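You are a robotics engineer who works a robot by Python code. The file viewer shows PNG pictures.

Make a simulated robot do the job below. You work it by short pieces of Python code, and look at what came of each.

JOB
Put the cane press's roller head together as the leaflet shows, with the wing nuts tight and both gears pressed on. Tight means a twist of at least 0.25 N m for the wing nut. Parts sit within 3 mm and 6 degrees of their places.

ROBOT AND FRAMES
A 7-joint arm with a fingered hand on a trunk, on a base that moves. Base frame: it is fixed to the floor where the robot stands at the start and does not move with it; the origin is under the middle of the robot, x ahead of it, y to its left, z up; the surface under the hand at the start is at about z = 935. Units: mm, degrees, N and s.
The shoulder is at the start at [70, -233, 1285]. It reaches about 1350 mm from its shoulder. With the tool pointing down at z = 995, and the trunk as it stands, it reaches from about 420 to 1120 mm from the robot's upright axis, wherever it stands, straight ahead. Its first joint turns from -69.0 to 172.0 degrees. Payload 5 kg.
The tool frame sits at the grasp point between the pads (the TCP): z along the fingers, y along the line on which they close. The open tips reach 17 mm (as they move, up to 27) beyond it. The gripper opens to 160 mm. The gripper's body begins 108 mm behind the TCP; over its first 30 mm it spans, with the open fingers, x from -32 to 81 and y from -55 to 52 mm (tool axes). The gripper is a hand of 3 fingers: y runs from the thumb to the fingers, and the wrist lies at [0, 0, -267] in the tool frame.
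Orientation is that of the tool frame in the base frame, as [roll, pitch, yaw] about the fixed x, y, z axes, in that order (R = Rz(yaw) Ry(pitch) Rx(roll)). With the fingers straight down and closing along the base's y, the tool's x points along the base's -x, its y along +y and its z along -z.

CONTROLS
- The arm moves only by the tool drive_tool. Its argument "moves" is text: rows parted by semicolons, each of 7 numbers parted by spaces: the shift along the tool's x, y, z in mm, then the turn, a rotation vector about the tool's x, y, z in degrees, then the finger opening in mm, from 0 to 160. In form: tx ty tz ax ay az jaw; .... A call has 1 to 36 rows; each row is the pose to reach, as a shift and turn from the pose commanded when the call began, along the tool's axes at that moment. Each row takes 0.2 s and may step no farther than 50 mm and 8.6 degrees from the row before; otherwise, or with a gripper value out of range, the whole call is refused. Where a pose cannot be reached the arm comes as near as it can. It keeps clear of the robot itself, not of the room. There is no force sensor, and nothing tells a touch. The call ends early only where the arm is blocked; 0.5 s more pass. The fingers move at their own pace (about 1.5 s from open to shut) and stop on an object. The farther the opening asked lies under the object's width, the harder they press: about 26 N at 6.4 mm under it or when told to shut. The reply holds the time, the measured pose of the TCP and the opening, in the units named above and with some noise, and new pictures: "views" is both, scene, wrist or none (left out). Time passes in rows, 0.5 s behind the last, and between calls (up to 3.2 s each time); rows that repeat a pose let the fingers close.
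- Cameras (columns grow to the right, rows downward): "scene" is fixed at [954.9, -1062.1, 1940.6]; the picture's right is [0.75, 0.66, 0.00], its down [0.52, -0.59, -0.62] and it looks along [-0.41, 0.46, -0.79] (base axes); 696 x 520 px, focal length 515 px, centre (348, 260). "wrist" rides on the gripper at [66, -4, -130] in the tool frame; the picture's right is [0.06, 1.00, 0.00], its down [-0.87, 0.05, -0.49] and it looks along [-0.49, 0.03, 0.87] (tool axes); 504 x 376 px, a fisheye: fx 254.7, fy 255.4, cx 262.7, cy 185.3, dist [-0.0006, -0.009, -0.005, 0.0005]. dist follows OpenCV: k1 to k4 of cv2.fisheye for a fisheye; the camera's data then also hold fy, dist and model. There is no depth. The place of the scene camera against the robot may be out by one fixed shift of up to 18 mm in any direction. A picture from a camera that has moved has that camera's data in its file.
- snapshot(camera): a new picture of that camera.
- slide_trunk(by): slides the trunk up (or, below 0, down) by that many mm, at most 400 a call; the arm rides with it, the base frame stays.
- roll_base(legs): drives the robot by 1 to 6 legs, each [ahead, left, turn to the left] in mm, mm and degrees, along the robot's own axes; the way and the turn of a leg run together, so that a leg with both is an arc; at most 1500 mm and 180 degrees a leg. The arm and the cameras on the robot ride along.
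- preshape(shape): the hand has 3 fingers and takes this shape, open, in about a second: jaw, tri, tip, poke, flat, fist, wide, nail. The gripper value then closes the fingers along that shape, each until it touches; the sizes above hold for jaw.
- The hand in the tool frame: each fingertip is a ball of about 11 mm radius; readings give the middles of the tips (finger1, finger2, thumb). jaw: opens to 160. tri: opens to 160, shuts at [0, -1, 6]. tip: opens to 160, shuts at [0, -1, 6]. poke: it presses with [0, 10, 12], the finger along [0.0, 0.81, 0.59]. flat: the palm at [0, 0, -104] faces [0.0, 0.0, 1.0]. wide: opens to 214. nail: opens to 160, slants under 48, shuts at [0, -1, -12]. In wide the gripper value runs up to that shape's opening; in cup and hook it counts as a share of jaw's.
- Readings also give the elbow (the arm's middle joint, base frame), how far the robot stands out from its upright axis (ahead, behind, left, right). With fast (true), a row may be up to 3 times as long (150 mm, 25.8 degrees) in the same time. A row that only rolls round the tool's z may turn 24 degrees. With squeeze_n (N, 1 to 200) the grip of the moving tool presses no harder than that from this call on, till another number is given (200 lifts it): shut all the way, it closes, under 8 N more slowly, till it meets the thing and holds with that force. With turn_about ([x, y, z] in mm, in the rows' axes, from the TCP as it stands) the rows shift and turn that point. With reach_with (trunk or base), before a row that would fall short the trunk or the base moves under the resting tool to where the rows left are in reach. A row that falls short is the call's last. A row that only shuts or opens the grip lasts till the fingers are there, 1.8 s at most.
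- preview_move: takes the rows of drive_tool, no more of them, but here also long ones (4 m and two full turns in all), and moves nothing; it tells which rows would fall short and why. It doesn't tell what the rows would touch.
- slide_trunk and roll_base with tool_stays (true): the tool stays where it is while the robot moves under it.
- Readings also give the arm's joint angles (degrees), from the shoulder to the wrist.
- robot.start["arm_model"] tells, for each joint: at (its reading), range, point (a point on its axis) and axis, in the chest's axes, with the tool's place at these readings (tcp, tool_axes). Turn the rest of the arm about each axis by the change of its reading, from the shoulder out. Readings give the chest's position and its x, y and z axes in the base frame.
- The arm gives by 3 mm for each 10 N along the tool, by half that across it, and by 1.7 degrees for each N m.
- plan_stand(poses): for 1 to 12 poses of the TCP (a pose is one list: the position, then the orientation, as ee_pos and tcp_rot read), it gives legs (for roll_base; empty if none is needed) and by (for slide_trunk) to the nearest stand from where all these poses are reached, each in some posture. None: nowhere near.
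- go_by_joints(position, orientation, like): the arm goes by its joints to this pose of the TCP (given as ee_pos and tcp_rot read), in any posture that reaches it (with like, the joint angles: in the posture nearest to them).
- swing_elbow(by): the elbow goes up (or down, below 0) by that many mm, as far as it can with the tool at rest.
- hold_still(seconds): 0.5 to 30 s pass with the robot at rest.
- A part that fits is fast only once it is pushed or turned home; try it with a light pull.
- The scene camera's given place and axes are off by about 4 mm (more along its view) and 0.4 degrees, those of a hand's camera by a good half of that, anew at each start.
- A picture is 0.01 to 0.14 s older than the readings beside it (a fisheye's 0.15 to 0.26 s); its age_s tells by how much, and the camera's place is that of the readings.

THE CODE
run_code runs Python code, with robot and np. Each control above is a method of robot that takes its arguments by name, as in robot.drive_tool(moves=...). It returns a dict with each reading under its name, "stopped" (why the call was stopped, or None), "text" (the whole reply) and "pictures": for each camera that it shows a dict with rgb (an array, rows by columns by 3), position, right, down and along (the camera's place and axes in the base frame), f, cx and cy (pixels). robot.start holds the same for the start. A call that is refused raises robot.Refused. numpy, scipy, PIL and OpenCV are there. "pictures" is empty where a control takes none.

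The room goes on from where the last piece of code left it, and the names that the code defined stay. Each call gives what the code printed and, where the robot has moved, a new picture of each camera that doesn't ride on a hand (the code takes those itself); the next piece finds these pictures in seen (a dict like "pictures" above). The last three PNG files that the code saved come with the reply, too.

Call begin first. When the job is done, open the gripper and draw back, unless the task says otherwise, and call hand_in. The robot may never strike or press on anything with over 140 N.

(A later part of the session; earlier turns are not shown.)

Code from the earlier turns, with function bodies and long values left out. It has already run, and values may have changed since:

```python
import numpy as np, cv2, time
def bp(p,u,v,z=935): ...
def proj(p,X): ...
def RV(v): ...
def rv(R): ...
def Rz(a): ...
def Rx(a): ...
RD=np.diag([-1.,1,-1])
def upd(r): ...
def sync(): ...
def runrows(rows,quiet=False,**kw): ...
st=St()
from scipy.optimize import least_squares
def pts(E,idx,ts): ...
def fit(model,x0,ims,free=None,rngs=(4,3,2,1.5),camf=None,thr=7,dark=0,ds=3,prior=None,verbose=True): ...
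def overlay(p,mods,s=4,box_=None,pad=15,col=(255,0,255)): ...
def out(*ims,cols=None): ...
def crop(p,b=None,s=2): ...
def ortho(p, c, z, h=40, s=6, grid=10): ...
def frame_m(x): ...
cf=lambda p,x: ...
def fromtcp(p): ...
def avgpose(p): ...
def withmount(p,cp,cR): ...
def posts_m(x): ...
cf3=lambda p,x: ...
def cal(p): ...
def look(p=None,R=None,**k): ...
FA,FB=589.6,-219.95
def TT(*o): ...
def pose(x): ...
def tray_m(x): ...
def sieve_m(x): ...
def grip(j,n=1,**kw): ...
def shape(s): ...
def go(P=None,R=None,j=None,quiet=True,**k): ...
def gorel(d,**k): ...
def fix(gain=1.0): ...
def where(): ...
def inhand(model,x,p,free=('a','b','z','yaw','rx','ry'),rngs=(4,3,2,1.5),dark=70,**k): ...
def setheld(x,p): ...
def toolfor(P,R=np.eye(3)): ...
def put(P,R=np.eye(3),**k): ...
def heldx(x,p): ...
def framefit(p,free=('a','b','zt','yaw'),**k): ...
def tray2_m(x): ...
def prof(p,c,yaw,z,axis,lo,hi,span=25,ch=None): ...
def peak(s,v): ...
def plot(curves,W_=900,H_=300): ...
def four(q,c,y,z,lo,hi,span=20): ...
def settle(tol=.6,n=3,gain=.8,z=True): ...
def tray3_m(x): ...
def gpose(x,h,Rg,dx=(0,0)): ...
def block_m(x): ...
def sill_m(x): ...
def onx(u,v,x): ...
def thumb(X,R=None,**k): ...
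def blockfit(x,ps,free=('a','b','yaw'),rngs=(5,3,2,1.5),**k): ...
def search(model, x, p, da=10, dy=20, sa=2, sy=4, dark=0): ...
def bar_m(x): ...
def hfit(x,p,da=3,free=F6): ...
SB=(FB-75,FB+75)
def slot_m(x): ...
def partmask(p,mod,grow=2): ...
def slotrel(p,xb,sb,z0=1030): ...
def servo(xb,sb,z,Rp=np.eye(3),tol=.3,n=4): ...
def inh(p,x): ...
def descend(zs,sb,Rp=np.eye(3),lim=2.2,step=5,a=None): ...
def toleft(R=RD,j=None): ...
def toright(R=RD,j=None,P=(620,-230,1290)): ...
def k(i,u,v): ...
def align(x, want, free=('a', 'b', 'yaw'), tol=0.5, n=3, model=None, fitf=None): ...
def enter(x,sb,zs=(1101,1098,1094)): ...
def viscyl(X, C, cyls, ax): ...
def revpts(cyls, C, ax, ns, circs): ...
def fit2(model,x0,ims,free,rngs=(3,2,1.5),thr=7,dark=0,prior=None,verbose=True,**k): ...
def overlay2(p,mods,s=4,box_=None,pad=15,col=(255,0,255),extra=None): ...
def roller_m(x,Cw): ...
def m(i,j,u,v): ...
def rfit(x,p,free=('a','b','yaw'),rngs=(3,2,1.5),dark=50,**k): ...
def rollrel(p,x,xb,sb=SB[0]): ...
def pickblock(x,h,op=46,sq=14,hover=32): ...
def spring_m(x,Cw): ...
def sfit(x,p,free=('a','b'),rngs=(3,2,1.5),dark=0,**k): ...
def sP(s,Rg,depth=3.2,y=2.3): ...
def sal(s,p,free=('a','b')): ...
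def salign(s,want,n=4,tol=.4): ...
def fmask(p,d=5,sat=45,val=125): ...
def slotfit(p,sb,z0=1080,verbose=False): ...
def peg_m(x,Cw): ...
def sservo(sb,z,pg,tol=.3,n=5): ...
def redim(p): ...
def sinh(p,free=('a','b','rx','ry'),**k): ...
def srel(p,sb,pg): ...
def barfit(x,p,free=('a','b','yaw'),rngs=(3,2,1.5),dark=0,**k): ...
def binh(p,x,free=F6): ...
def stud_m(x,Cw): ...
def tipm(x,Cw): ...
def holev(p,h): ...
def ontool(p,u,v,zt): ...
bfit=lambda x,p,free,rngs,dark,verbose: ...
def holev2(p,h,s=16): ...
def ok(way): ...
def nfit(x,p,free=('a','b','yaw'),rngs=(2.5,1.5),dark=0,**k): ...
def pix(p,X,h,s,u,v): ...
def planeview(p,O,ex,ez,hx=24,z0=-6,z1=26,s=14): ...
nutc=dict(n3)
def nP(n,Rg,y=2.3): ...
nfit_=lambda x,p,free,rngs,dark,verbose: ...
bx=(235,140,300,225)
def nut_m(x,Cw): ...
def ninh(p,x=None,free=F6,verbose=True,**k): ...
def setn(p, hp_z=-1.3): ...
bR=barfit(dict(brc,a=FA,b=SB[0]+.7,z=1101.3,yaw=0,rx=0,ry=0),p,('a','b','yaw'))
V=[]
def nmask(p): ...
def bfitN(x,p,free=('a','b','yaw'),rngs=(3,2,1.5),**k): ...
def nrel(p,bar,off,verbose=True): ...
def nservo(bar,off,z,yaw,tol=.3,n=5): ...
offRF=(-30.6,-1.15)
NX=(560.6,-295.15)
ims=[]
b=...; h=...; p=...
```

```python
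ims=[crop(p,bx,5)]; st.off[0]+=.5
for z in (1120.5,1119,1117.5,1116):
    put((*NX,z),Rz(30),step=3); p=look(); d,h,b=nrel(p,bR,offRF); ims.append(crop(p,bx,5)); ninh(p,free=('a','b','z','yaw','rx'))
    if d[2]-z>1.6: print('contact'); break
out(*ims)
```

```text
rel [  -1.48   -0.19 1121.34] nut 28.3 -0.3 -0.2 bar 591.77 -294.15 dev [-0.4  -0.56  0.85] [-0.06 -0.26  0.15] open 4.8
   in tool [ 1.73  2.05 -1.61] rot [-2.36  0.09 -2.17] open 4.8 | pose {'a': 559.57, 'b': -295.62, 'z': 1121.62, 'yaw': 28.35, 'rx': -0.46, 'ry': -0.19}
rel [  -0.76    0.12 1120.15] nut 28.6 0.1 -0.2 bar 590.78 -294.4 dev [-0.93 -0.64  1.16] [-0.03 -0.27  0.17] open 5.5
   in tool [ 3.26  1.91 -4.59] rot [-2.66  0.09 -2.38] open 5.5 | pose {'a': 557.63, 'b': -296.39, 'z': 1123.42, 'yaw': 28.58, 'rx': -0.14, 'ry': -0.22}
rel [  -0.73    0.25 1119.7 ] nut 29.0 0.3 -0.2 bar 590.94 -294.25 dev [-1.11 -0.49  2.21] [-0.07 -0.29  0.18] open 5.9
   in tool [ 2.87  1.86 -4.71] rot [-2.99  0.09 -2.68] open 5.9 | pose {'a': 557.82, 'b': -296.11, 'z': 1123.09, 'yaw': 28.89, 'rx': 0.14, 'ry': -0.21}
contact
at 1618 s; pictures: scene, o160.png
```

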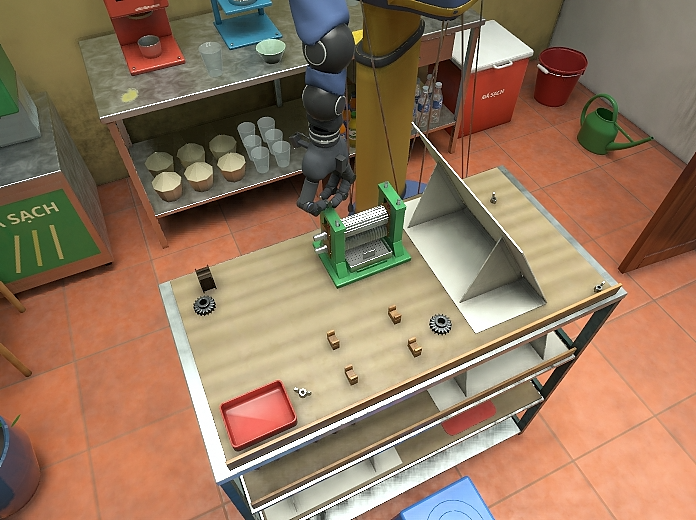

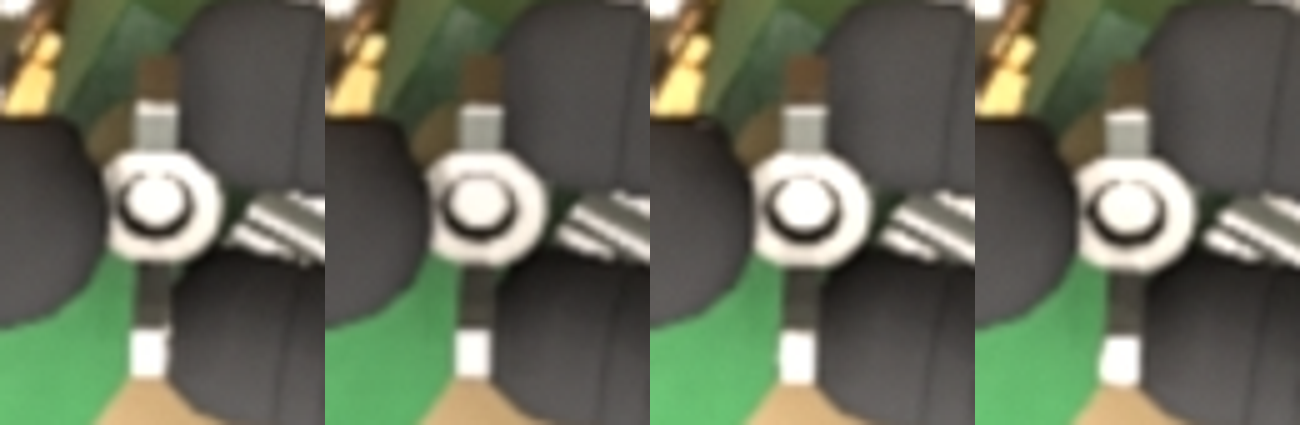

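```python
def turn(dyaw,dz=0,j=None,C=None,step=8,**kw):
    C=np.array([*(NX if C is None else C),0.]); n=int(np.ceil(abs(dyaw)/step)); j=st.jaw if j is None else j; rows=[]
    for i in range(1,n+1):
        Q=Rz(dyaw*i/n); P_=C+Q@(st.gp-C)+[0,0,dz*i/n]; R_=Q@st.gR; rows.append((P_-st.off,st.offR.T@R_,j))
    st.gp,st.gR=P_,R_
    return runrows(rows,quiet=True,**kw)
print(st.jaw,st.r['joint angles'])
put((*NX,1118.3),Rz(30),step=3); ims=[]
for k in range(3):
    turn(-50,-.15); p=where(); h=ninh(p,free=('a','b','yaw','rx')); ims.append(crop(p,bx,5))
out(p['rgb'],*ims)
```

```text
0 [15.9, 125.8, -76.6, 114.3, -27.3, 10.0, 7.4]
at [ 559.54 -297.23 1117.7 ] dev [-1.44  0.03  0.77] rdev [-0.04 -0.05  0.43] open 6.1 q [22, 124, -77, 113, -36, 11, 55]
   in tool [ 0.94  1.92 -1.31] rot [-3.34  0.07 -4.29] open 6.1 | pose {'a': 559.47, 'b': -295.04, 'z': 1118.91, 'yaw': -19.25, 'rx': 0.68, 'ry': -0.06}
at [ 558.85 -296.24 1117.08] dev [-0.38  0.56  0.3 ] rdev [-0.16 -0.22  0.12] open 6.2 q [30, 123, -79, 112, -42, 12, 103]
   in tool [ 0.68  1.22 -1.28] rot [-1.9   0.   -4.67] open 6.2 | pose {'a': 559.88, 'b': -295.23, 'z': 1118.3, 'yaw': -69.19, 'rx': -0.59, 'ry': -0.22}
at [ 559.31 -295.   1116.11] dev [ 0.85  0.16 -0.52] rdev [0.12 0.17 0.3 ] open 5.7 q [37, 122, -82, 110, -47, 13, 150]
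   in tool [ 0.82  0.88 -1.26] rot [-2.67 -0.01 -6.09] open 5.7 | pose {'a': 560.55, 'b': -294.84, 'z': 1117.32, 'yaw': -117.57, 'rx': -0.17, 'ry': 0.02}
at 1625 s; pictures: scene, o161.png
```

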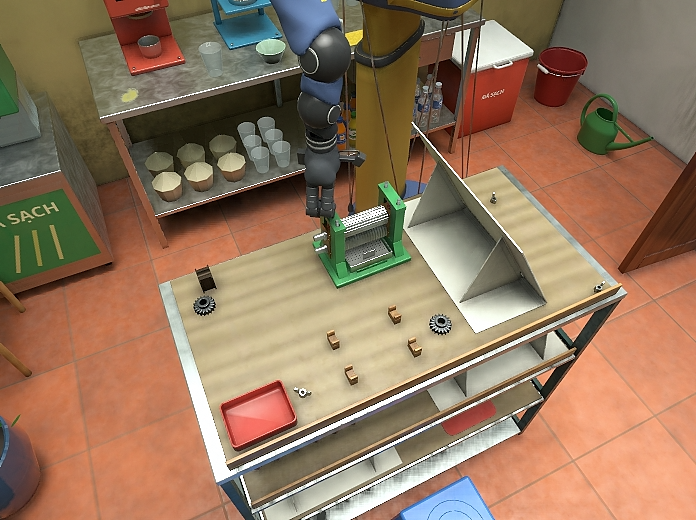

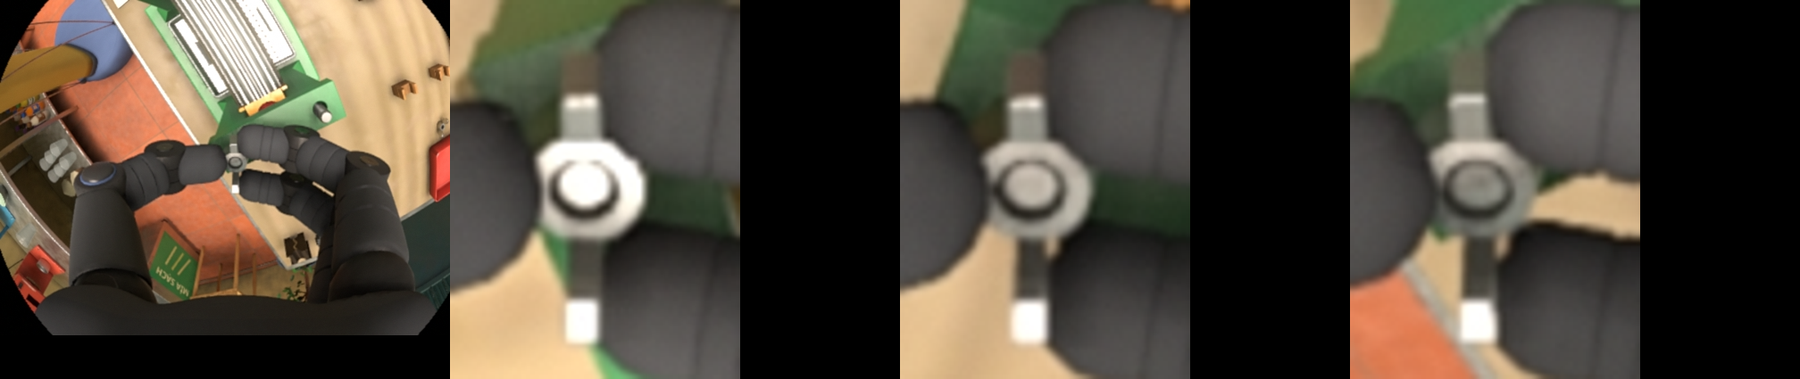

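```python
grip(17); gorel((0,0,28),step=10); p=look(); nut=dict(nutc,held=0,a=NX[0],b=NX[1],z=1118,yaw=h['yaw'],rx=0,ry=0); pa=p
go((NX[0]+5,NX[1]-50,1150),Rz(-90)@RD,step=20); pb=look(); 
go((NX[0]-45,NX[1],1150),Rz(0)@RD,step=20); pc=look()
for q in (pa,pb,pc):
    b=fit(bar_m,bR,[fmask(q)],('a','b'),rngs=(3,2,1.5),ds=1.2); 
    y=nfit(dict(nut,a=b['a']+offRF[0],b=b['b']+offRF[1]),fmask(q,3),('z','yaw'),rngs=(3,2,1.5)); q['n']=y
out(*[overlay2(q,[(nut_m,q['n'])],8) for q in (pa,pb,pc)])
```

```text
open 16.4 tips [[15.3, 18.6, -12.4], [-15.4, 18.5, -11.7], [0.2, -20.6, -12.8]]
{'a': 590.59, 'b': -294.32} n 263 med 0.2
{'z': 1119.23, 'yaw': -118.06} n 129 med 0.52
{'a': 591.96, 'b': -293.77} n 315 med 0.42
{'z': 1115.47, 'yaw': -118.82} n 111 med 0.47
{'a': 592.1, 'b': -293.82} n 232 med 0.3
{'z': 1118.76, 'yaw': -118.43} n 113 med 0.25
at 1633 s; pictures: scene, o162.png
```

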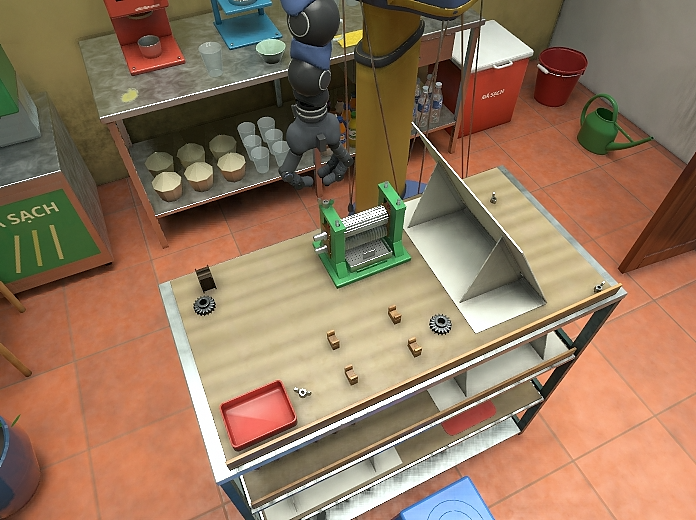

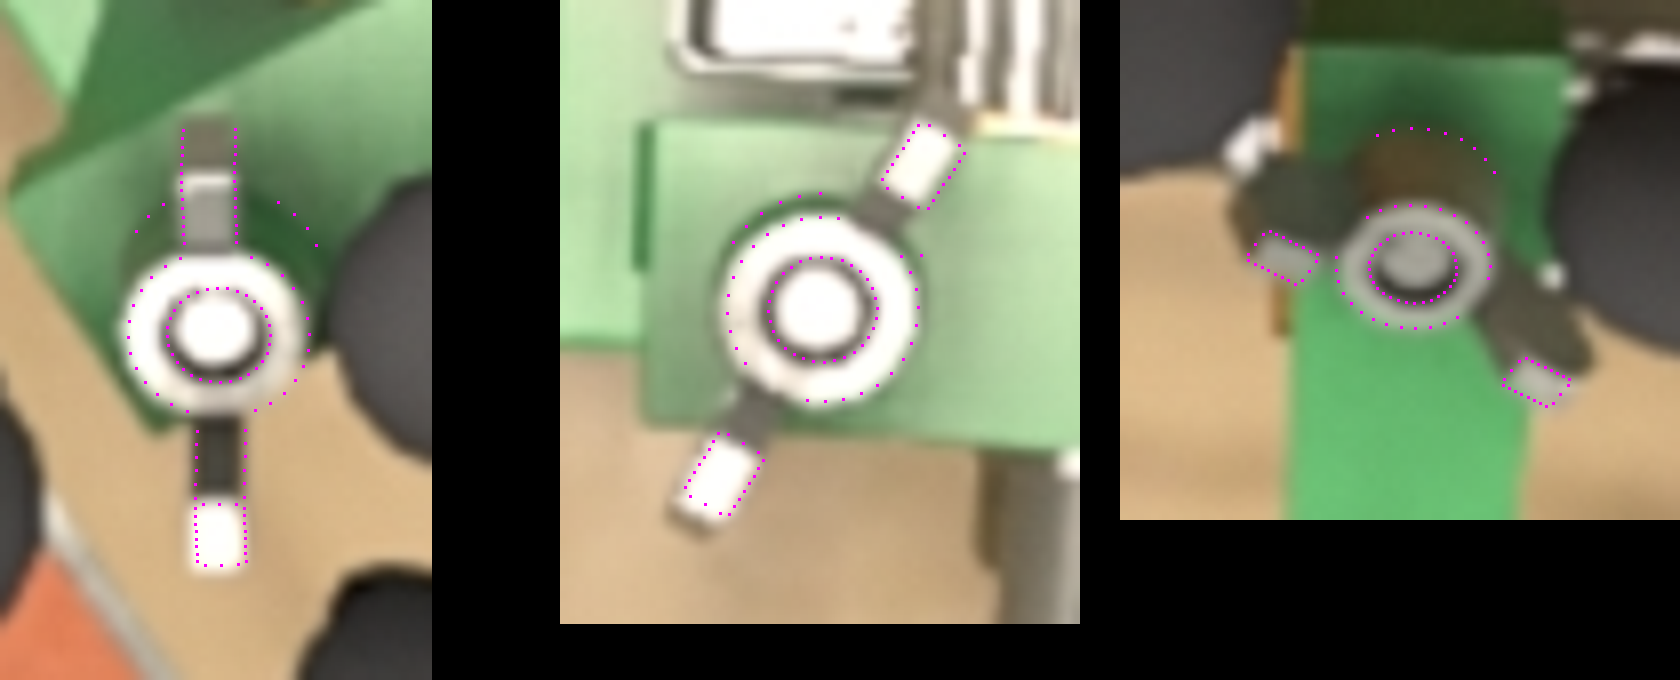

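```python
def wrap(a,c=0,m=180): return (a-c+m/2)%m+c-m/2
def gyaw(): return np.degrees(np.arctan2(-st.gR[1,0],-st.gR[0,0]))
def nutgo(nut,yaw,dz,j=None,**k):
    R=Rz(yaw)@RD; return go(np.array([nut['a'],nut['b'],nut['z']-1.3+dz])-R@[.3,1.5,0],R,j,**k)
def spin(yaw,j=None):
    # roll the free hand to an absolute yaw, the way the numbers run
    d=yaw-st.yaw; n=int(np.ceil(abs(d)/22)); rows=[]
    if n:
        for i in range(1,n+1): R_=Rz(d*i/n)@st.gR; rows.append((st.cp.copy(),Rz(d*i/n)@st.cR,st.jaw if j is None else j))
        st.gR=R_; st.offR=st.gR@rows[-1][1].T; runrows(rows,quiet=True)
    st.yaw=yaw
def regrip(nut,yaw,sq=6,dz=.5):
    nutgo(nut,gyaw(),23,17,step=12); oR=st.offR.copy(); spin(yaw); st.offR=oR; nutgo(nut,yaw,21)
    for i in range(3):
        p=look(); y=nfit(dict(nut,held=0,yaw=yaw),fmask(p,3),('a','b','yaw'),rngs=(4,3,2,1.5),verbose=False); tt,tR=p['T']
        v=tR.T@(pose(y)[1]-tt); d=tR@np.array([v[0]-.3,v[1]-1.5,0]); st.off[2]+=.5*(tt[2]-st.gp[2])
        dy=y['yaw']-yaw; yaw=y['yaw'] if abs(dy)>2 else yaw; st.yaw=yaw
        st.off[:2]-=.8*d[:2]
        if np.abs(d).max()<.9 and abs(dy)<4: break
        nutgo(nut,yaw,21)
    print('over nut',v,'dyaw',round(dy,1))
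    nutgo(nut,yaw,dz,step=10); grip(0,squeeze_n=sq); return p
def nlag(p):
    tt,tR=p['T']; x=dict(nutc,a=0,b=0,z=0,rx=0,ry=0,yaw=st.yaw+getattr(st,'lag',0)); t=tt+tR@[.3,1.5,0]; x.update(a=t[0],b=t[1],z=st.nz)
    y=nfit(x,p,('a','b','yaw'),rngs=(3,2,1.5),verbose=False); ty=wrap(np.degrees(np.arctan2(-tR[1,0],-tR[0,0])),st.yaw,360); st.lag=y['yaw']-ty
    print(' yaw',round(st.yaw),'lag',round(st.lag,1),'rdev',rv(tR@st.gR.T),'dev',tt-st.gp,'in',(tR.T@(pose(y)[1]-tt))[:2],'open',st.open,'q7',round(st.r['joint angles'][6])); return y
def nturn(d,dz=0,**kw):
    turn(d,dz,**kw); st.yaw+=d; p=look(); y=nlag(p); return p,y
nut.update(z=1118.8,yaw=-118.4); st.yaw=0; st.nz=1118.8
go((NX[0]-45,NX[1],1150)); regrip(nut,61.6); st.lag=0; p=look(); nlag(p); ims=[crop(p,bx,4)]
for k in range(3):
    p,y=nturn(-60,-.25); ims.append(crop(p,bx,4))
    if st.lag>9: break
out(*ims)
```

```text
over nut [ 0.71  1.37 19.  ] dyaw -0.1
open 5.7 tips [[15.0, 12.1, -12.2], [-15.8, 11.3, -12.5], [-0.2, -16.6, -13.5]]
 yaw 62 lag 0.6 rdev [-0.28 -0.04  0.07] dev [-0.78  0.42 -0.77] in [-0.12  1.23] open 5.4 q7 -26
 yaw 2 lag 3.1 rdev [ 0.11 -0.17  0.27] dev [-0.93  0.88 -0.32] in [0.2 1.1] open 5.4 q7 30
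 yaw -58 lag 2.3 rdev [ 0.04 -0.19  0.09] dev [-0.44  1.36 -0.68] in [0.3  1.39] open 5.4 q7 88
 yaw -118 lag 2.4 rdev [0.05 0.04 0.05] dev [-0.01 -0.07 -0.39] in [0.62 1.43] open 5.4 q7 146
at 1648 s; pictures: scene, o163.png
```

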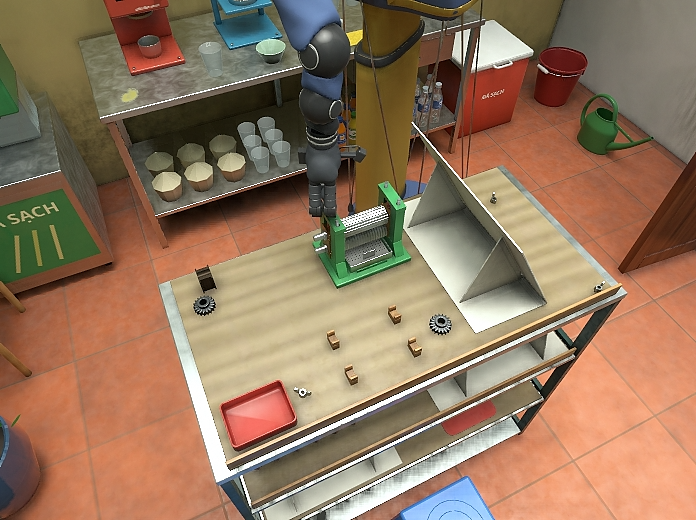

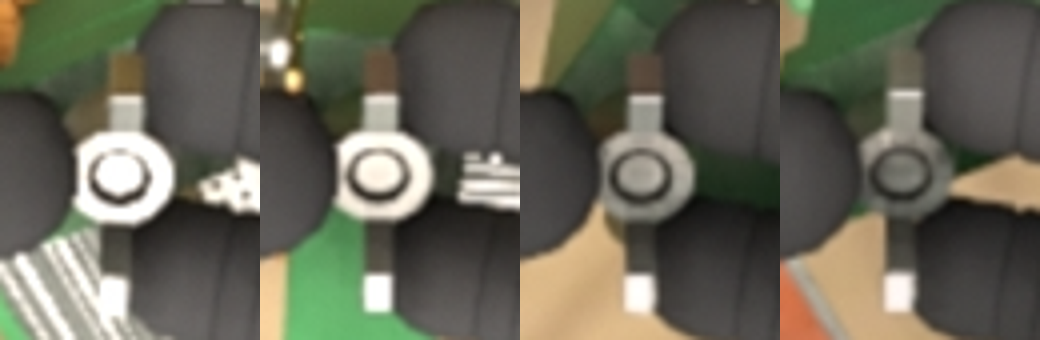

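```python
def stroke(nut,dz=-.62,chunks=3,sq=6,gz=.5,lim=8):
    yaw=wrap(st.yaw+st.lag,st.y0)
    grip(17); st.nz=nut['z']; regrip(nut,yaw,sq,gz); st.lag=0; ims=[]
    for k in range(chunks):
        p,y=nturn(-180/chunks,dz/chunks); nut['z']+=dz/chunks; st.nz=nut['z']; ims.append(crop(p,bx,3))
        if st.lag>lim: print('SEATED?'); return False,ims
    return True,ims
def nheight(nut,bar,off,d=(-45,0),yaw=0):
    grip(17); nutgo(nut,gyaw(),30,17,step=12); oR=st.offR.copy(); spin(yaw); st.offR=oR
    go((nut['a']+d[0],nut['b']+d[1],1150),Rz(yaw)@RD,40,step=20); q=look()
    b=fit(bar_m,bar,[fmask(q)],('a','b'),rngs=(3,2,1.5),ds=1.2,verbose=False)
    y=nfit(dict(nut,held=0,a=b['a']+off[0],b=b['b']+off[1]),fmask(q,3),('z','yaw'),rngs=(3,2,1.5)); 
    return q,y
st.y0=75; nut['z']=1118.2; A=[]
for s in range(3):
    good,ims=stroke(nut); A.append(ims[-1])
    if not good: break
nut['yaw']=st.yaw+st.lag; q,y=nheight(nut,bR,offRF); st.lag=y['yaw']-st.yaw
out(*A,overlay2(q,[(nut_m,y)],8))
```

```text
open 15.8 tips [[14.8, 19.0, -10.6], [-14.9, 18.5, -11.4], [-0.1, -20.9, -13.5]]
over nut [-0.    2.3  19.79] dyaw -0.5
open 5.3 tips [[14.9, 12.6, -12.3], [-14.2, 11.4, -12.0], [0.6, -16.6, -12.1]]
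 yaw 4 lag 2.9 rdev [ 0.18 -0.01  0.29] dev [-0.52  0.57 -0.65] in [0.44 0.5 ] open 4.9 q7 28
 yaw -56 lag 3.1 rdev [ 0.15  0.21 -0.18] dev [-0.3   0.58 -0.25] in [0.1  1.22] open 4.9 q7 86
 yaw -116 lag 3.6 rdev [0.17 0.18 0.08] dev [ 0.91  0.63 -0.16] in [0.5  1.29] open 5.0 q7 143
open 15.4 tips [[14.7, 18.9, -12.2], [-14.6, 18.9, -11.3], [-0.1, -21.3, -13.1]]
over nut [-0.17  0.81 19.62] dyaw -0.6
open 5.3 tips [[15.6, 12.9, -12.2], [-15.0, 12.5, -11.3], [-0.5, -14.7, -12.7]]
 yaw 8 lag 2.5 rdev [0.16 0.06 0.03] dev [-0.56 -0.43 -0.57] in [0.9  1.31] open 5.0 q7 25
 yaw -52 lag 3.9 rdev [ 0.04 -0.15  0.04] dev [-0.89 -0.91 -0.46] in [0.76 1.7 ] open 4.9 q7 82
 yaw -112 lag 3.0 rdev [ 0.27 -0.06  0.1 ] dev [-0.26 -0.26 -0.44] in [0.91 1.67] open 4.6 q7 140
open 16.4 tips [[14.4, 18.6, -11.8], [-14.6, 19.4, -12.4], [-0.1, -20.6, -13.3]]
over nut [-0.2   2.07 19.96] dyaw -0.1
open 5.3 tips [[14.3, 12.0, -11.8], [-15.1, 12.7, -11.6], [0.1, -16.2, -13.2]]
 yaw 11 lag 3.7 rdev [-0.05 -0.2   0.01] dev [-0.41  0.97 -0.78] in [0.96 0.7 ] open 4.6 q7 22
 yaw -49 lag 3.3 rdev [0.03 0.07 0.2 ] dev [-0.94  0.96  0.58] in [0.21 1.22] open 4.5 q7 79
 yaw -109 lag 2.7 rdev [0.16 0.15 0.3 ] dev [-0.46  0.19  0.62] in [0.47 1.49] open 4.2 q7 137
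open 14.6 tips [[14.5, 18.6, -11.2], [-15.0, 18.7, -10.9], [-0.1, -20.9, -12.3]]
{'z': 1116.5, 'yaw': -106.17} n 114 med 0.37
at 1705 s; pictures: scene, o164.png
```

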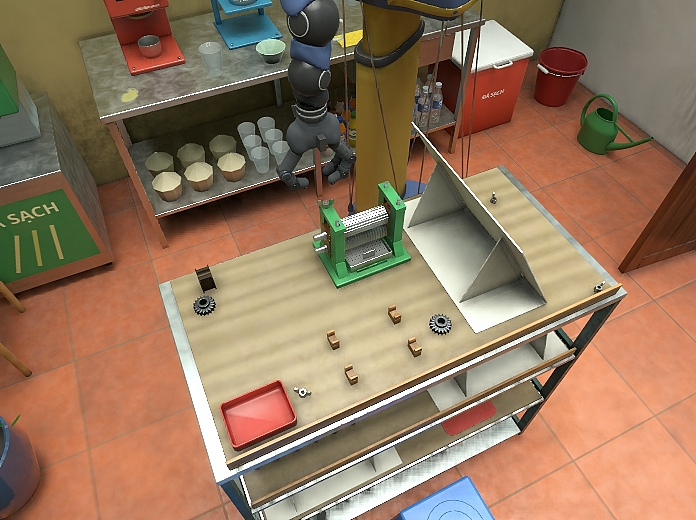

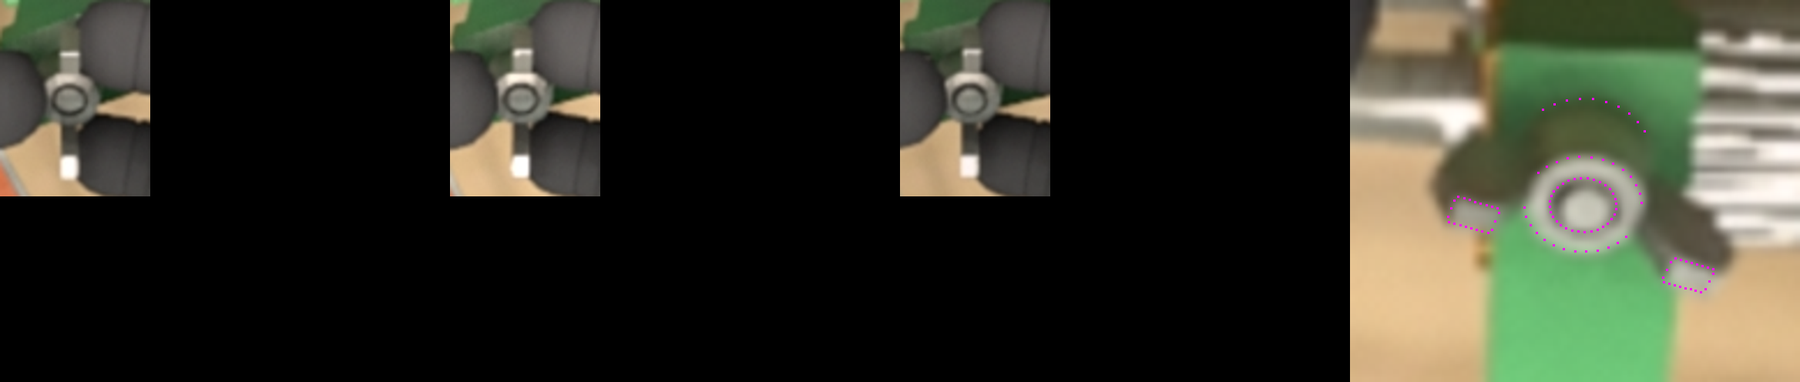

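```python
nut['z']=1116.4; A=[]
go((NX[0],NX[1],1150),j=17)
for s in range(4):
    good,ims=stroke(nut,chunks=6,gz=1.6); A.append(ims[-1])
    if not good: break
print(nut['z']); p=look()
out(p['rgb'],*A)
```

```text
open 17.1 tips [[15.0, 19.1, -11.6], [-15.3, 19.3, -12.3], [-0.3, -21.1, -13.2]]
over nut [ 0.75  1.69 19.6 ] dyaw 0.1
open 4.7 tips [[14.9, 11.7, -12.0], [-15.0, 12.1, -12.8], [0.7, -15.4, -13.0]]
 yaw 44 lag 3.1 rdev [-0.02 -0.21  0.1 ] dev [-1.02 -0.02  0.5 ] in [-0.13  1.19] open 4.4 q7 -10
 yaw 14 lag 3.7 rdev [0.09 0.22 0.17] dev [-1.2   0.24 -0.43] in [-0.26  1.26] open 4.4 q7 18
 yaw -16 lag 4.2 rdev [-0.09 -0.02 -0.12] dev [-1.12  0.03  0.55] in [-0.63  1.89] open 4.2 q7 47
 yaw -46 lag 4.0 rdev [0.11 0.09 0.05] dev [-2.53  0.19  1.01] in [-0.52  2.36] open 4.2 q7 76
 yaw -76 lag 3.8 rdev [0.08 0.25 0.06] dev [-1.96 -0.62  0.9 ] in [-0.38  2.51] open 4.4 q7 105
 yaw -106 lag 4.1 rdev [-0.23  0.    0.  ] dev [-0.41  0.82 -0.58] in [0.68 2.15] open 4.5 q7 134
open 15.5 tips [[15.9, 19.3, -10.9], [-15.3, 20.0, -11.0], [0.0, -19.9, -12.8]]
over nut [ 0.72  1.39 20.91] dyaw -0.6
open 5.0 tips [[15.1, 11.7, -11.2], [-14.7, 12.1, -11.2], [-0.3, -15.2, -13.4]]
 yaw 48 lag 3.1 rdev [-0.11 -0.07  0.19] dev [-1.12  0.48  0.22] in [0.45 1.15] open 4.8 q7 -14
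 yaw 18 lag 3.5 rdev [-0.01 -0.    0.05] dev [-1.66 -0.02 -0.4 ] in [0.64 1.29] open 4.7 q7 14
 yaw -12 lag 3.5 rdev [-0.16 -0.21  0.12] dev [-0.52  0.13 -0.12] in [0.65 1.43] open 4.7 q7 43
 yaw -42 lag 2.8 rdev [-0.15  0.25  0.35] dev [-0.51  0.45  0.69] in [-0.14  1.28] open 4.8 q7 72
 yaw -72 lag 2.8 rdev [0.14 0.   0.22] dev [-0.18  0.66  0.13] in [-0.06  1.28] open 5.4 q7 100
 yaw -102 lag 2.3 rdev [ 0.12  0.   -0.  ] dev [ 0.33 -0.25 -0.66] in [0.46 1.35] open 5.4 q7 130
open 16.1 tips [[15.3, 18.8, -11.5], [-14.8, 19.9, -13.1], [0.0, -21.4, -13.3]]
over nut [ 0.42  1.3  19.4 ] dyaw -0.8
open 6.9 tips [[14.5, 12.4, -12.5], [-14.6, 12.2, -12.9], [0.0, -15.0, -13.5]]
 yaw 50 lag 3.4 rdev [-0.05  0.17  0.08] dev [-0.32 -0.19  0.33] in [0.3  1.74] open 5.8 q7 -16
 yaw 20 lag 4.3 rdev [-0.17 -0.05  0.07] dev [-1.31 -0.38  0.25] in [0.61 1.63] open 5.4 q7 12
 yaw -10 lag 3.7 rdev [-0.01  0.2   0.32] dev [-1.25  0.07 -0.59] in [0.57 1.58] open 5.3 q7 41
 yaw -40 lag 3.0 rdev [0.04 0.27 0.27] dev [-0.14 -0.35  0.29] in [0.36 1.83] open 5.3 q7 70
 yaw -70 lag 3.0 rdev [0.03 0.3  0.18] dev [-0.85 -0.26 -0.26] in [0.68 1.7 ] open 5.4 q7 98
 yaw -100 lag 3.5 rdev [-0.03  0.13  0.04] dev [-0.53 -0.7   0.  ] in [0.78 1.37] open 5.4 q7 127
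open 15.8 tips [[14.4, 18.1, -11.6], [-15.2, 19.3, -11.8], [-0.4, -20.8, -13.5]]
over nut [ 0.46  1.61 19.83] dyaw -1.3
open 5.5 tips [[14.8, 12.8, -12.0], [-14.7, 12.7, -12.2], [-0.2, -16.3, -15.1]]
 yaw 54 lag 3.1 rdev [0.17 0.14 0.06] dev [-1.52  0.03 -0.23] in [0.35 1.17] open 4.8 q7 -20
 yaw 24 lag 5.5 rdev [ 0.15 -0.05  0.34] dev [-1.56  0.95  0.5 ] in [0.06 1.  ] open 4.7 q7 9
 yaw -6 lag 9.7 rdev [0.19 0.06 0.27] dev [-0.95  1.11  0.  ] in [-0.05  1.1 ] open 5.4 q7 37
SEATED?
1114.230000000002
at 1778 s; pictures: scene, o165.png
```

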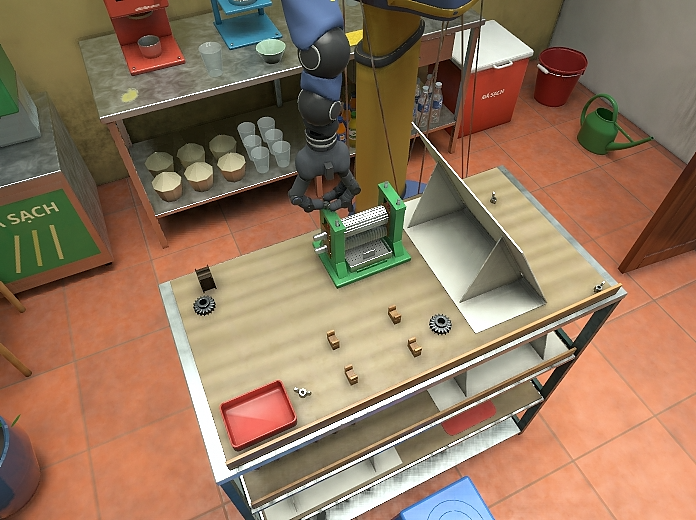

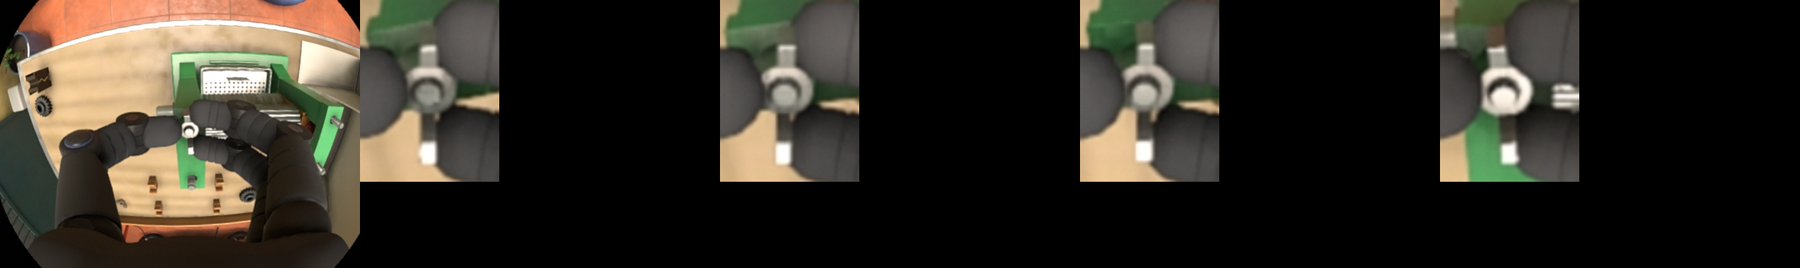

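```python
def dpose(p,q):
    # small camera motion from p to q out of tracked background points: returns turn (deg, table axes) and shift
    g0,g1=[cv2.cvtColor(x['rgb'],cv2.COLOR_RGB2GRAY) for x in (p,q)]
    g1=np.clip(g1*(g0.mean()/g1.mean()),0,255).astype(np.uint8)
    m=~(fmask(p,21,45,110)['mask']|fmask(q,21,45,110)['mask']); yy,xx=np.mgrid[:376,:504]; m&=np.hypot(xx-262,yy-185)<245; m[325:]=0
    f=cv2.goodFeaturesToTrack(g0,300,.01,7,mask=m.astype(np.uint8)); f1,s,e=cv2.calcOpticalFlowPyrLK(g0,g1,f,None,winSize=(13,13),maxLevel=2)
    f,f1=f[s[:,0]>0,0],f1[s[:,0]>0,0]; X=[];U=[]
    for u,v in zip(f,f1):
        x=bp(p,u[0],u[1],943.5); d=x-p['position']
        top=bp(p,u[0],u[1],1080)
        if (abs(x[0]-FA)<90 and abs(x[1]-FB)<130) or (abs(top[0]-FA)<60 and abs(top[1]-FB)<125) or (-70<x[1] and 460<x[0]<930): continue
        if not(459<x[0]<957 and -694<x[1]<300): x=p['position']+d/np.linalg.norm(d)*1200
        X.append(x);U.append(v-u)
    X=np.array(X);U=np.array(U);C=p['position'];u0=proj(p,X)
    def res(v): return (proj(p,(X-C-v[3:])@RV(v[:3])+C)-u0-U).ravel()
    s=least_squares(res,np.zeros(6),loss='cauchy',f_scale=.15); return s.x,len(X),np.median(np.abs(s.fun))
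L=[look() for i in range(4)]
for q in L[1:]: print(dpose(L[0],q),rv(q['T'][1]@L[0]['T'][1].T))
grip(0,squeeze_n=200); p=look(); print(dpose(L[-1],p)); nlag(p); ims=[crop(p,bx,4)]
for k in range(3):
    p,y=nturn(-10); ims.append(crop(p,bx,4))
    if rv(p['T'][1]@st.gR.T)[2]>.8: break
out(*ims)
```

```text
(array([ 0.  ,  0.  ,  0.  ,  0.02, -0.02,  0.04]), 110, np.float64(0.0158940139442052)) [0. 0. 0.]
(array([ 0.  ,  0.01, -0.  ,  0.01,  0.06,  0.11]), 107, np.float64(0.021713803230809958)) [0. 0. 0.]
(array([-0.  ,  0.  ,  0.  ,  0.01,  0.01,  0.03]), 107, np.float64(0.016151817237386012)) [0. 0. 0.]
open 4.2 tips [[15.6, 10.2, -12.1], [-14.4, 14.4, -11.2], [0.5, -14.9, -14.0]]
(array([-0.23,  0.06,  0.03, -0.27, -0.31,  0.17]), 102, np.float64(0.11062434972079416))
 yaw -6 lag 8.8 rdev [-0.07  0.14  0.23] dev [-0.94  0.83  0.17] in [-0.25  1.66] open 3.5 q7 37
 yaw -16 lag 9.6 rdev [-0.18  0.11  0.19] dev [-1.1   0.19  0.2 ] in [-0.18  1.7 ] open 3.7 q7 47
 yaw -26 lag 9.8 rdev [-0.27  0.18  0.32] dev [-1.47 -0.62  0.2 ] in [-0.15  1.69] open 3.0 q7 56
 yaw -36 lag 10.7 rdev [-0.13  0.33  0.43] dev [-1.12  0.05  0.32] in [-0.17  1.56] open 3.1 q7 66
at 1785 s; pictures: scene, o166.png
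```

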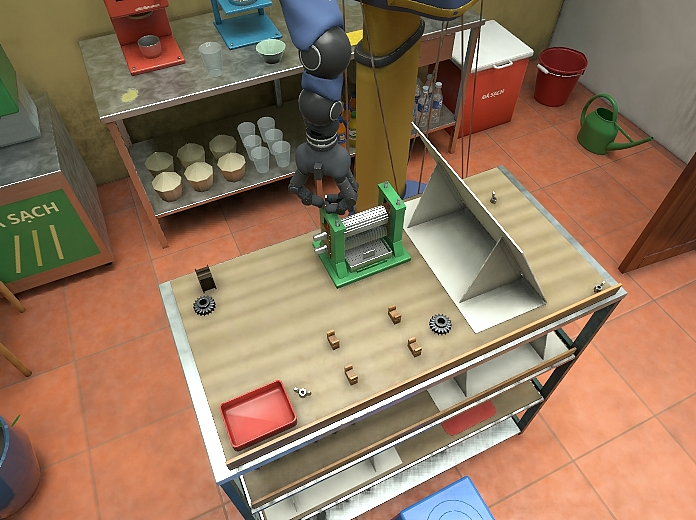

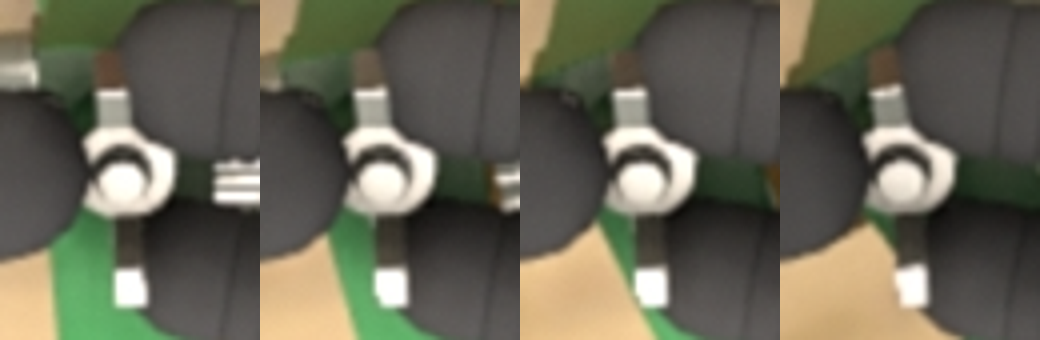

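```python
ims=[]
for k in range(7):
    p,y=nturn(-12); ims.append(crop(p,bx,3))
    if rv(p['T'][1]@st.gR.T)[2]>.85 or st.lag>22: break
out(*ims)
```

```text
yaw -48 lag 11.5 rdev [-0.31  0.2   0.51] dev [-0.77 -0.09  0.13] in [-0.04  1.41] open 3.1 q7 77
 yaw -60 lag 12.3 rdev [-0.02  0.08  0.67] dev [-0.38  0.35 -0.32] in [0.24 1.39] open 3.1 q7 88
 yaw -72 lag 13.4 rdev [0.05 0.33 0.84] dev [-0.45  0.65  0.09] in [0.16 1.24] open 2.5 q7 100
 yaw -84 lag 14.7 rdev [-0.32  0.28  0.65] dev [-0.4   0.32 -0.31] in [0.58 1.07] open 2.5 q7 112
 yaw -96 lag 16.4 rdev [0.19 0.4  0.92] dev [-0.41  0.32 -0.06] in [0.64 1.02] open 2.0 q7 123
at 1791 s; pictures: scene, o167.png
```

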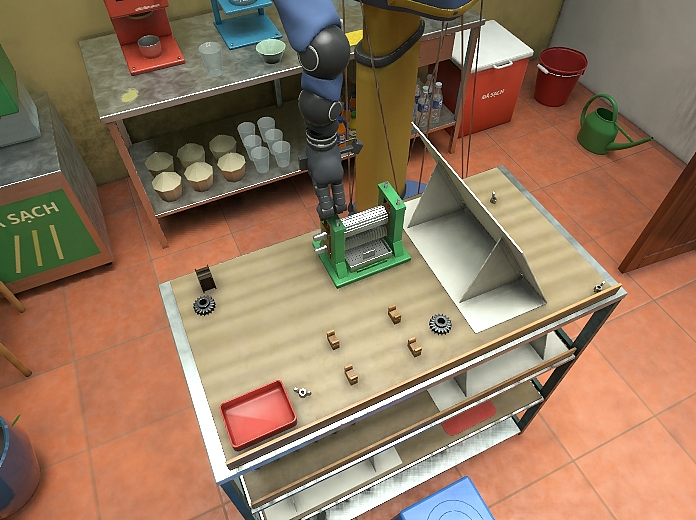

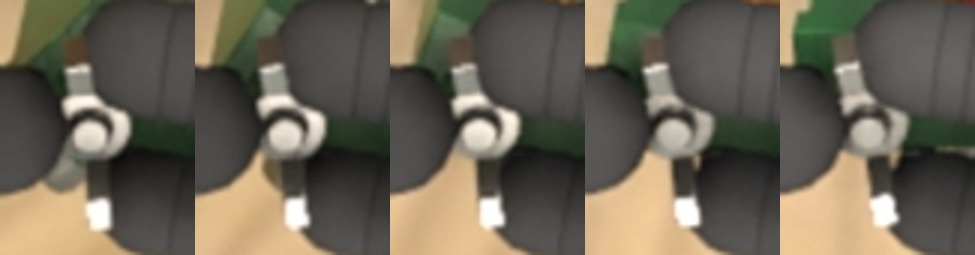

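```python
p,y=nturn(-11); nut['yaw']=y['yaw']
grip(13); q=look(); v,n,m=dpose(p,q); print('spring-back',v.round(2),n,round(m,2),'reading',rv(q['T'][1]@p['T'][1].T),'=> N m',round(-v[2]/1.7,2))
y2=nlag(q)
out(crop(p,bx,5),crop(q,bx,5),q['rgb'])
```

```text
yaw -107 lag 20.2 rdev [-0.02  0.26  1.13] dev [ 0.16 -0.34  0.89] in [-0.29  0.96] open 2.1 q7 134
open 10.8 tips [[15.5, 11.9, -11.5], [-15.1, 17.8, -10.9], [0.0, -20.0, -12.5]]
spring-back [ 0.07 -0.34 -0.79 -0.19 -0.88 -0.92] 155 0.11 reading [-0.   -0.34 -0.89] => N m 0.47
 yaw -107 lag 21.7 rdev [-0.03 -0.08  0.24] dev [-0.32 -0.12 -0.55] in [0.68 0.97] open 10.8 q7 134
at 1795 s; pictures: scene, o168.png
```

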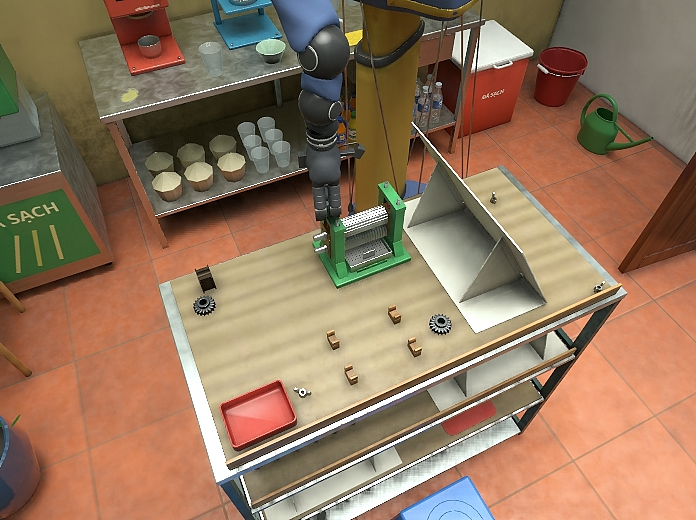

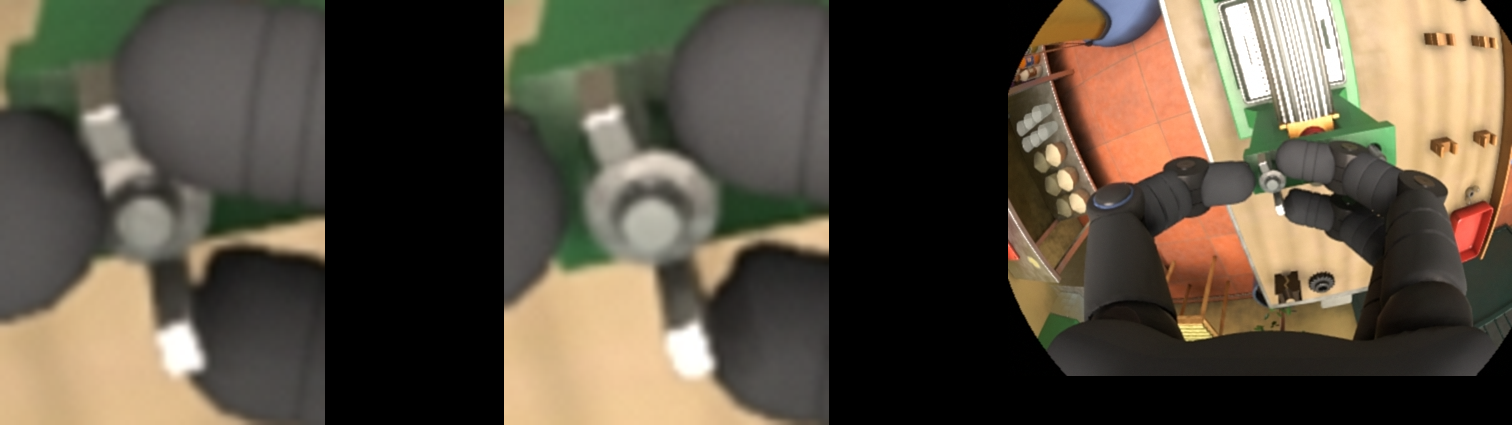

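```python
turn(20); st.yaw+=20; grip(15); gorel((0,0,28),step=10); p=look()
y=nfit(dict(nut,held=0,z=1114,yaw=-86),fmask(p,3),('a','b','yaw'),rngs=(4,3,2,1.5)); NUTS={'RF':y}; o1=overlay2(p,[(nut_m,y)],7)
gorel((0,0,30),j=30); go((700,-400,1170),Rz(-40)@RD); go((860,-480,1080),RD); 
print(ok([(np.array([872,-493,942.]),Rz(-60)@RD,17)]))
go((860,-480,1020),RD,46); p=settle(1,2); print(st.r['joint angles'])
out(o1,p['rgb'],ortho(p,(865,-480),955,95,3.5))
```

```text
open 14.6 tips [[14.8, 17.9, -11.7], [-15.1, 18.4, -10.7], [0.1, -19.7, -13.6]]
{'a': 560.22, 'b': -294.79, 'yaw': -85.57} n 131 med 0.18
would fall short: row 1 (row 1: joint 1 at its end (1 is at the shoulder); short by 75.0 mm and 33.0 degrees; another posture of the arm reaches the last pose; with reach_with the robot looks for a place from which the rows are in reach)
False
settled 0 at [ 859.96 -480.56 1020.84] dev [-0.04 -0.56  0.84] rdev [ 0.02  0.33 -0.18] off [1.15 1.49 2.74] open 46.7
[-58.0, 105.5, -17.0, 47.9, -21.5, 48.2, 30.5]
at 1806 s; pictures: scene, o169.png
```

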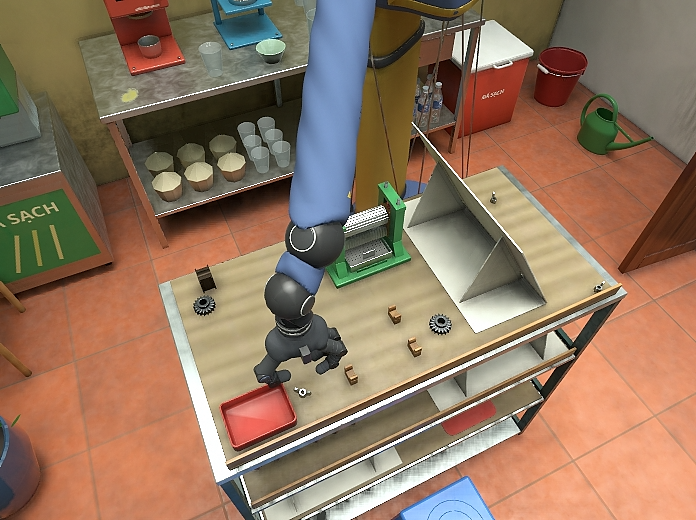

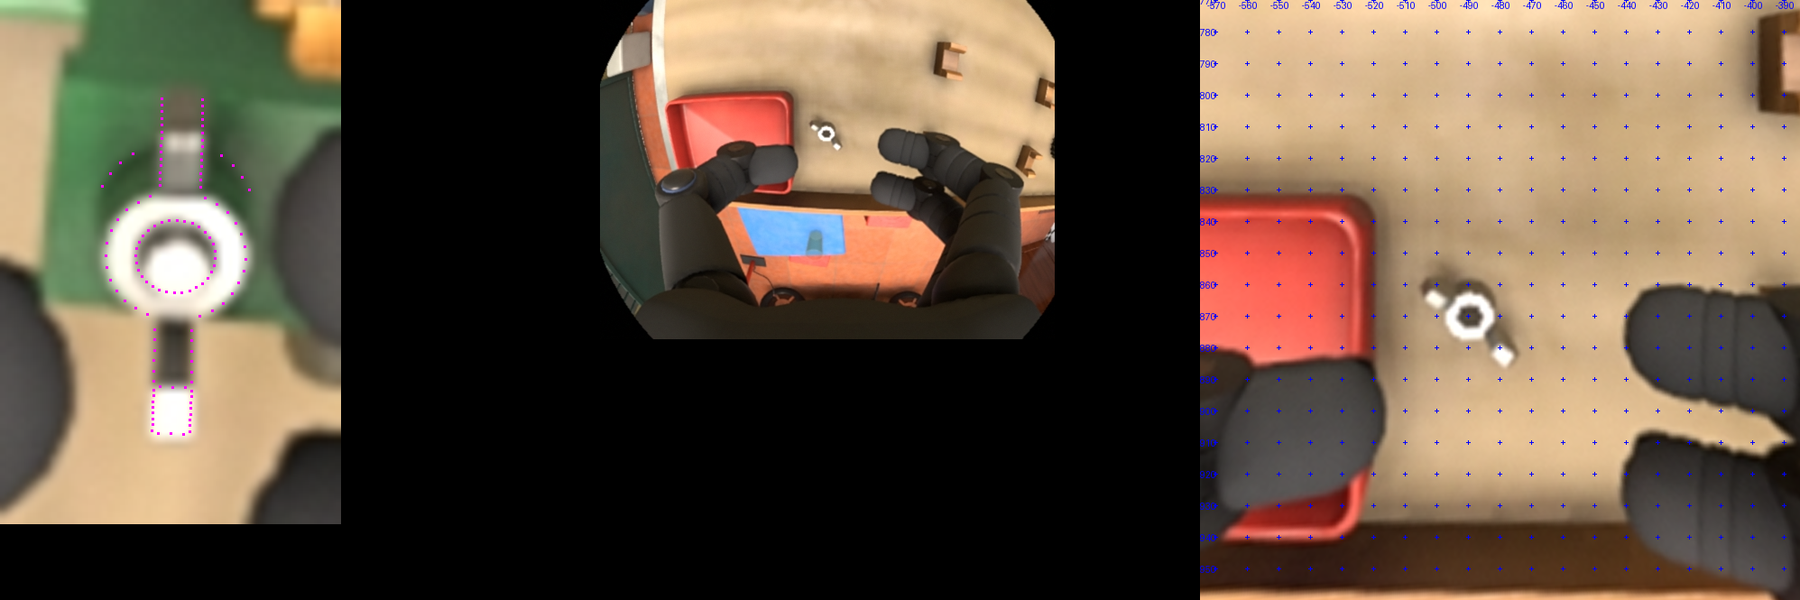

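```python
n4=nfit(dict(nutc,held=0,a=870,b=-489.5,z=943.8,yaw=51,rx=0,ry=0),fmask(p,3),('a','b','yaw'),rngs=(4,3,2,1.5)); pa=p
r=robot.slide_trunk(by=-110,tool_stays=True); upd(r); sync(); print(st.r['joint angles'],st.cp,st.gp-st.off)
print(ok([(np.array([870,-489,1000.]),Rz(75)@RD,25),(np.array([870,-489,942.]),Rz(75)@RD,25)]))
```

```text
{'a': 870.42, 'b': -489.67, 'yaw': 50.64} n 114 med 0.3
[-34.1, 110.1, -36.2, 53.4, -27.8, 50.2, 26.4] [ 860.77 -479.34 1021.1 ] [ 858.85 -481.49 1017.26]
True
at 1808 s; pictures: scene
```

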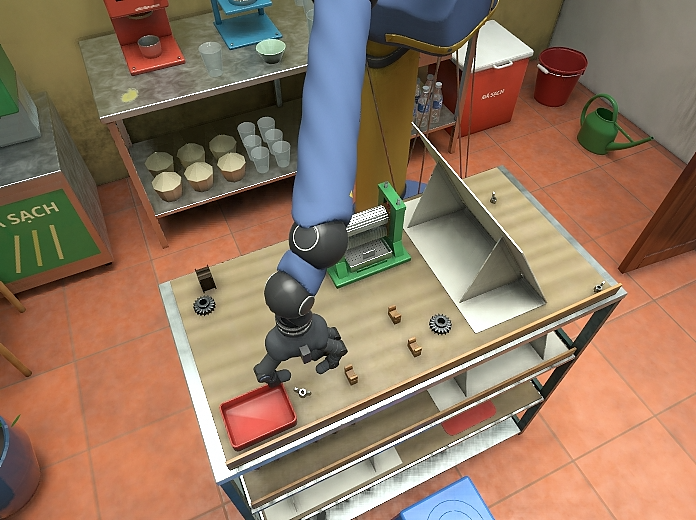

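```python
Rt=Rz(75)@Rx(2.3)@RD
go((868,-489,1010),Rt,25); p=settle(.8,3); pb=p
out(pb['rgb'],ortho(pa,(890,-500),972,65,5),ortho(pb,(890,-500),972,65,5))
```

```text
settled 2 at [ 867.1  -488.32 1010.45] dev [-0.9   0.68  0.45] rdev [ 0.22 -0.04  0.24] off [ 0.3  -1.19 -0.75] open 23.8
at 1814 s; pictures: scene, o170.png
```

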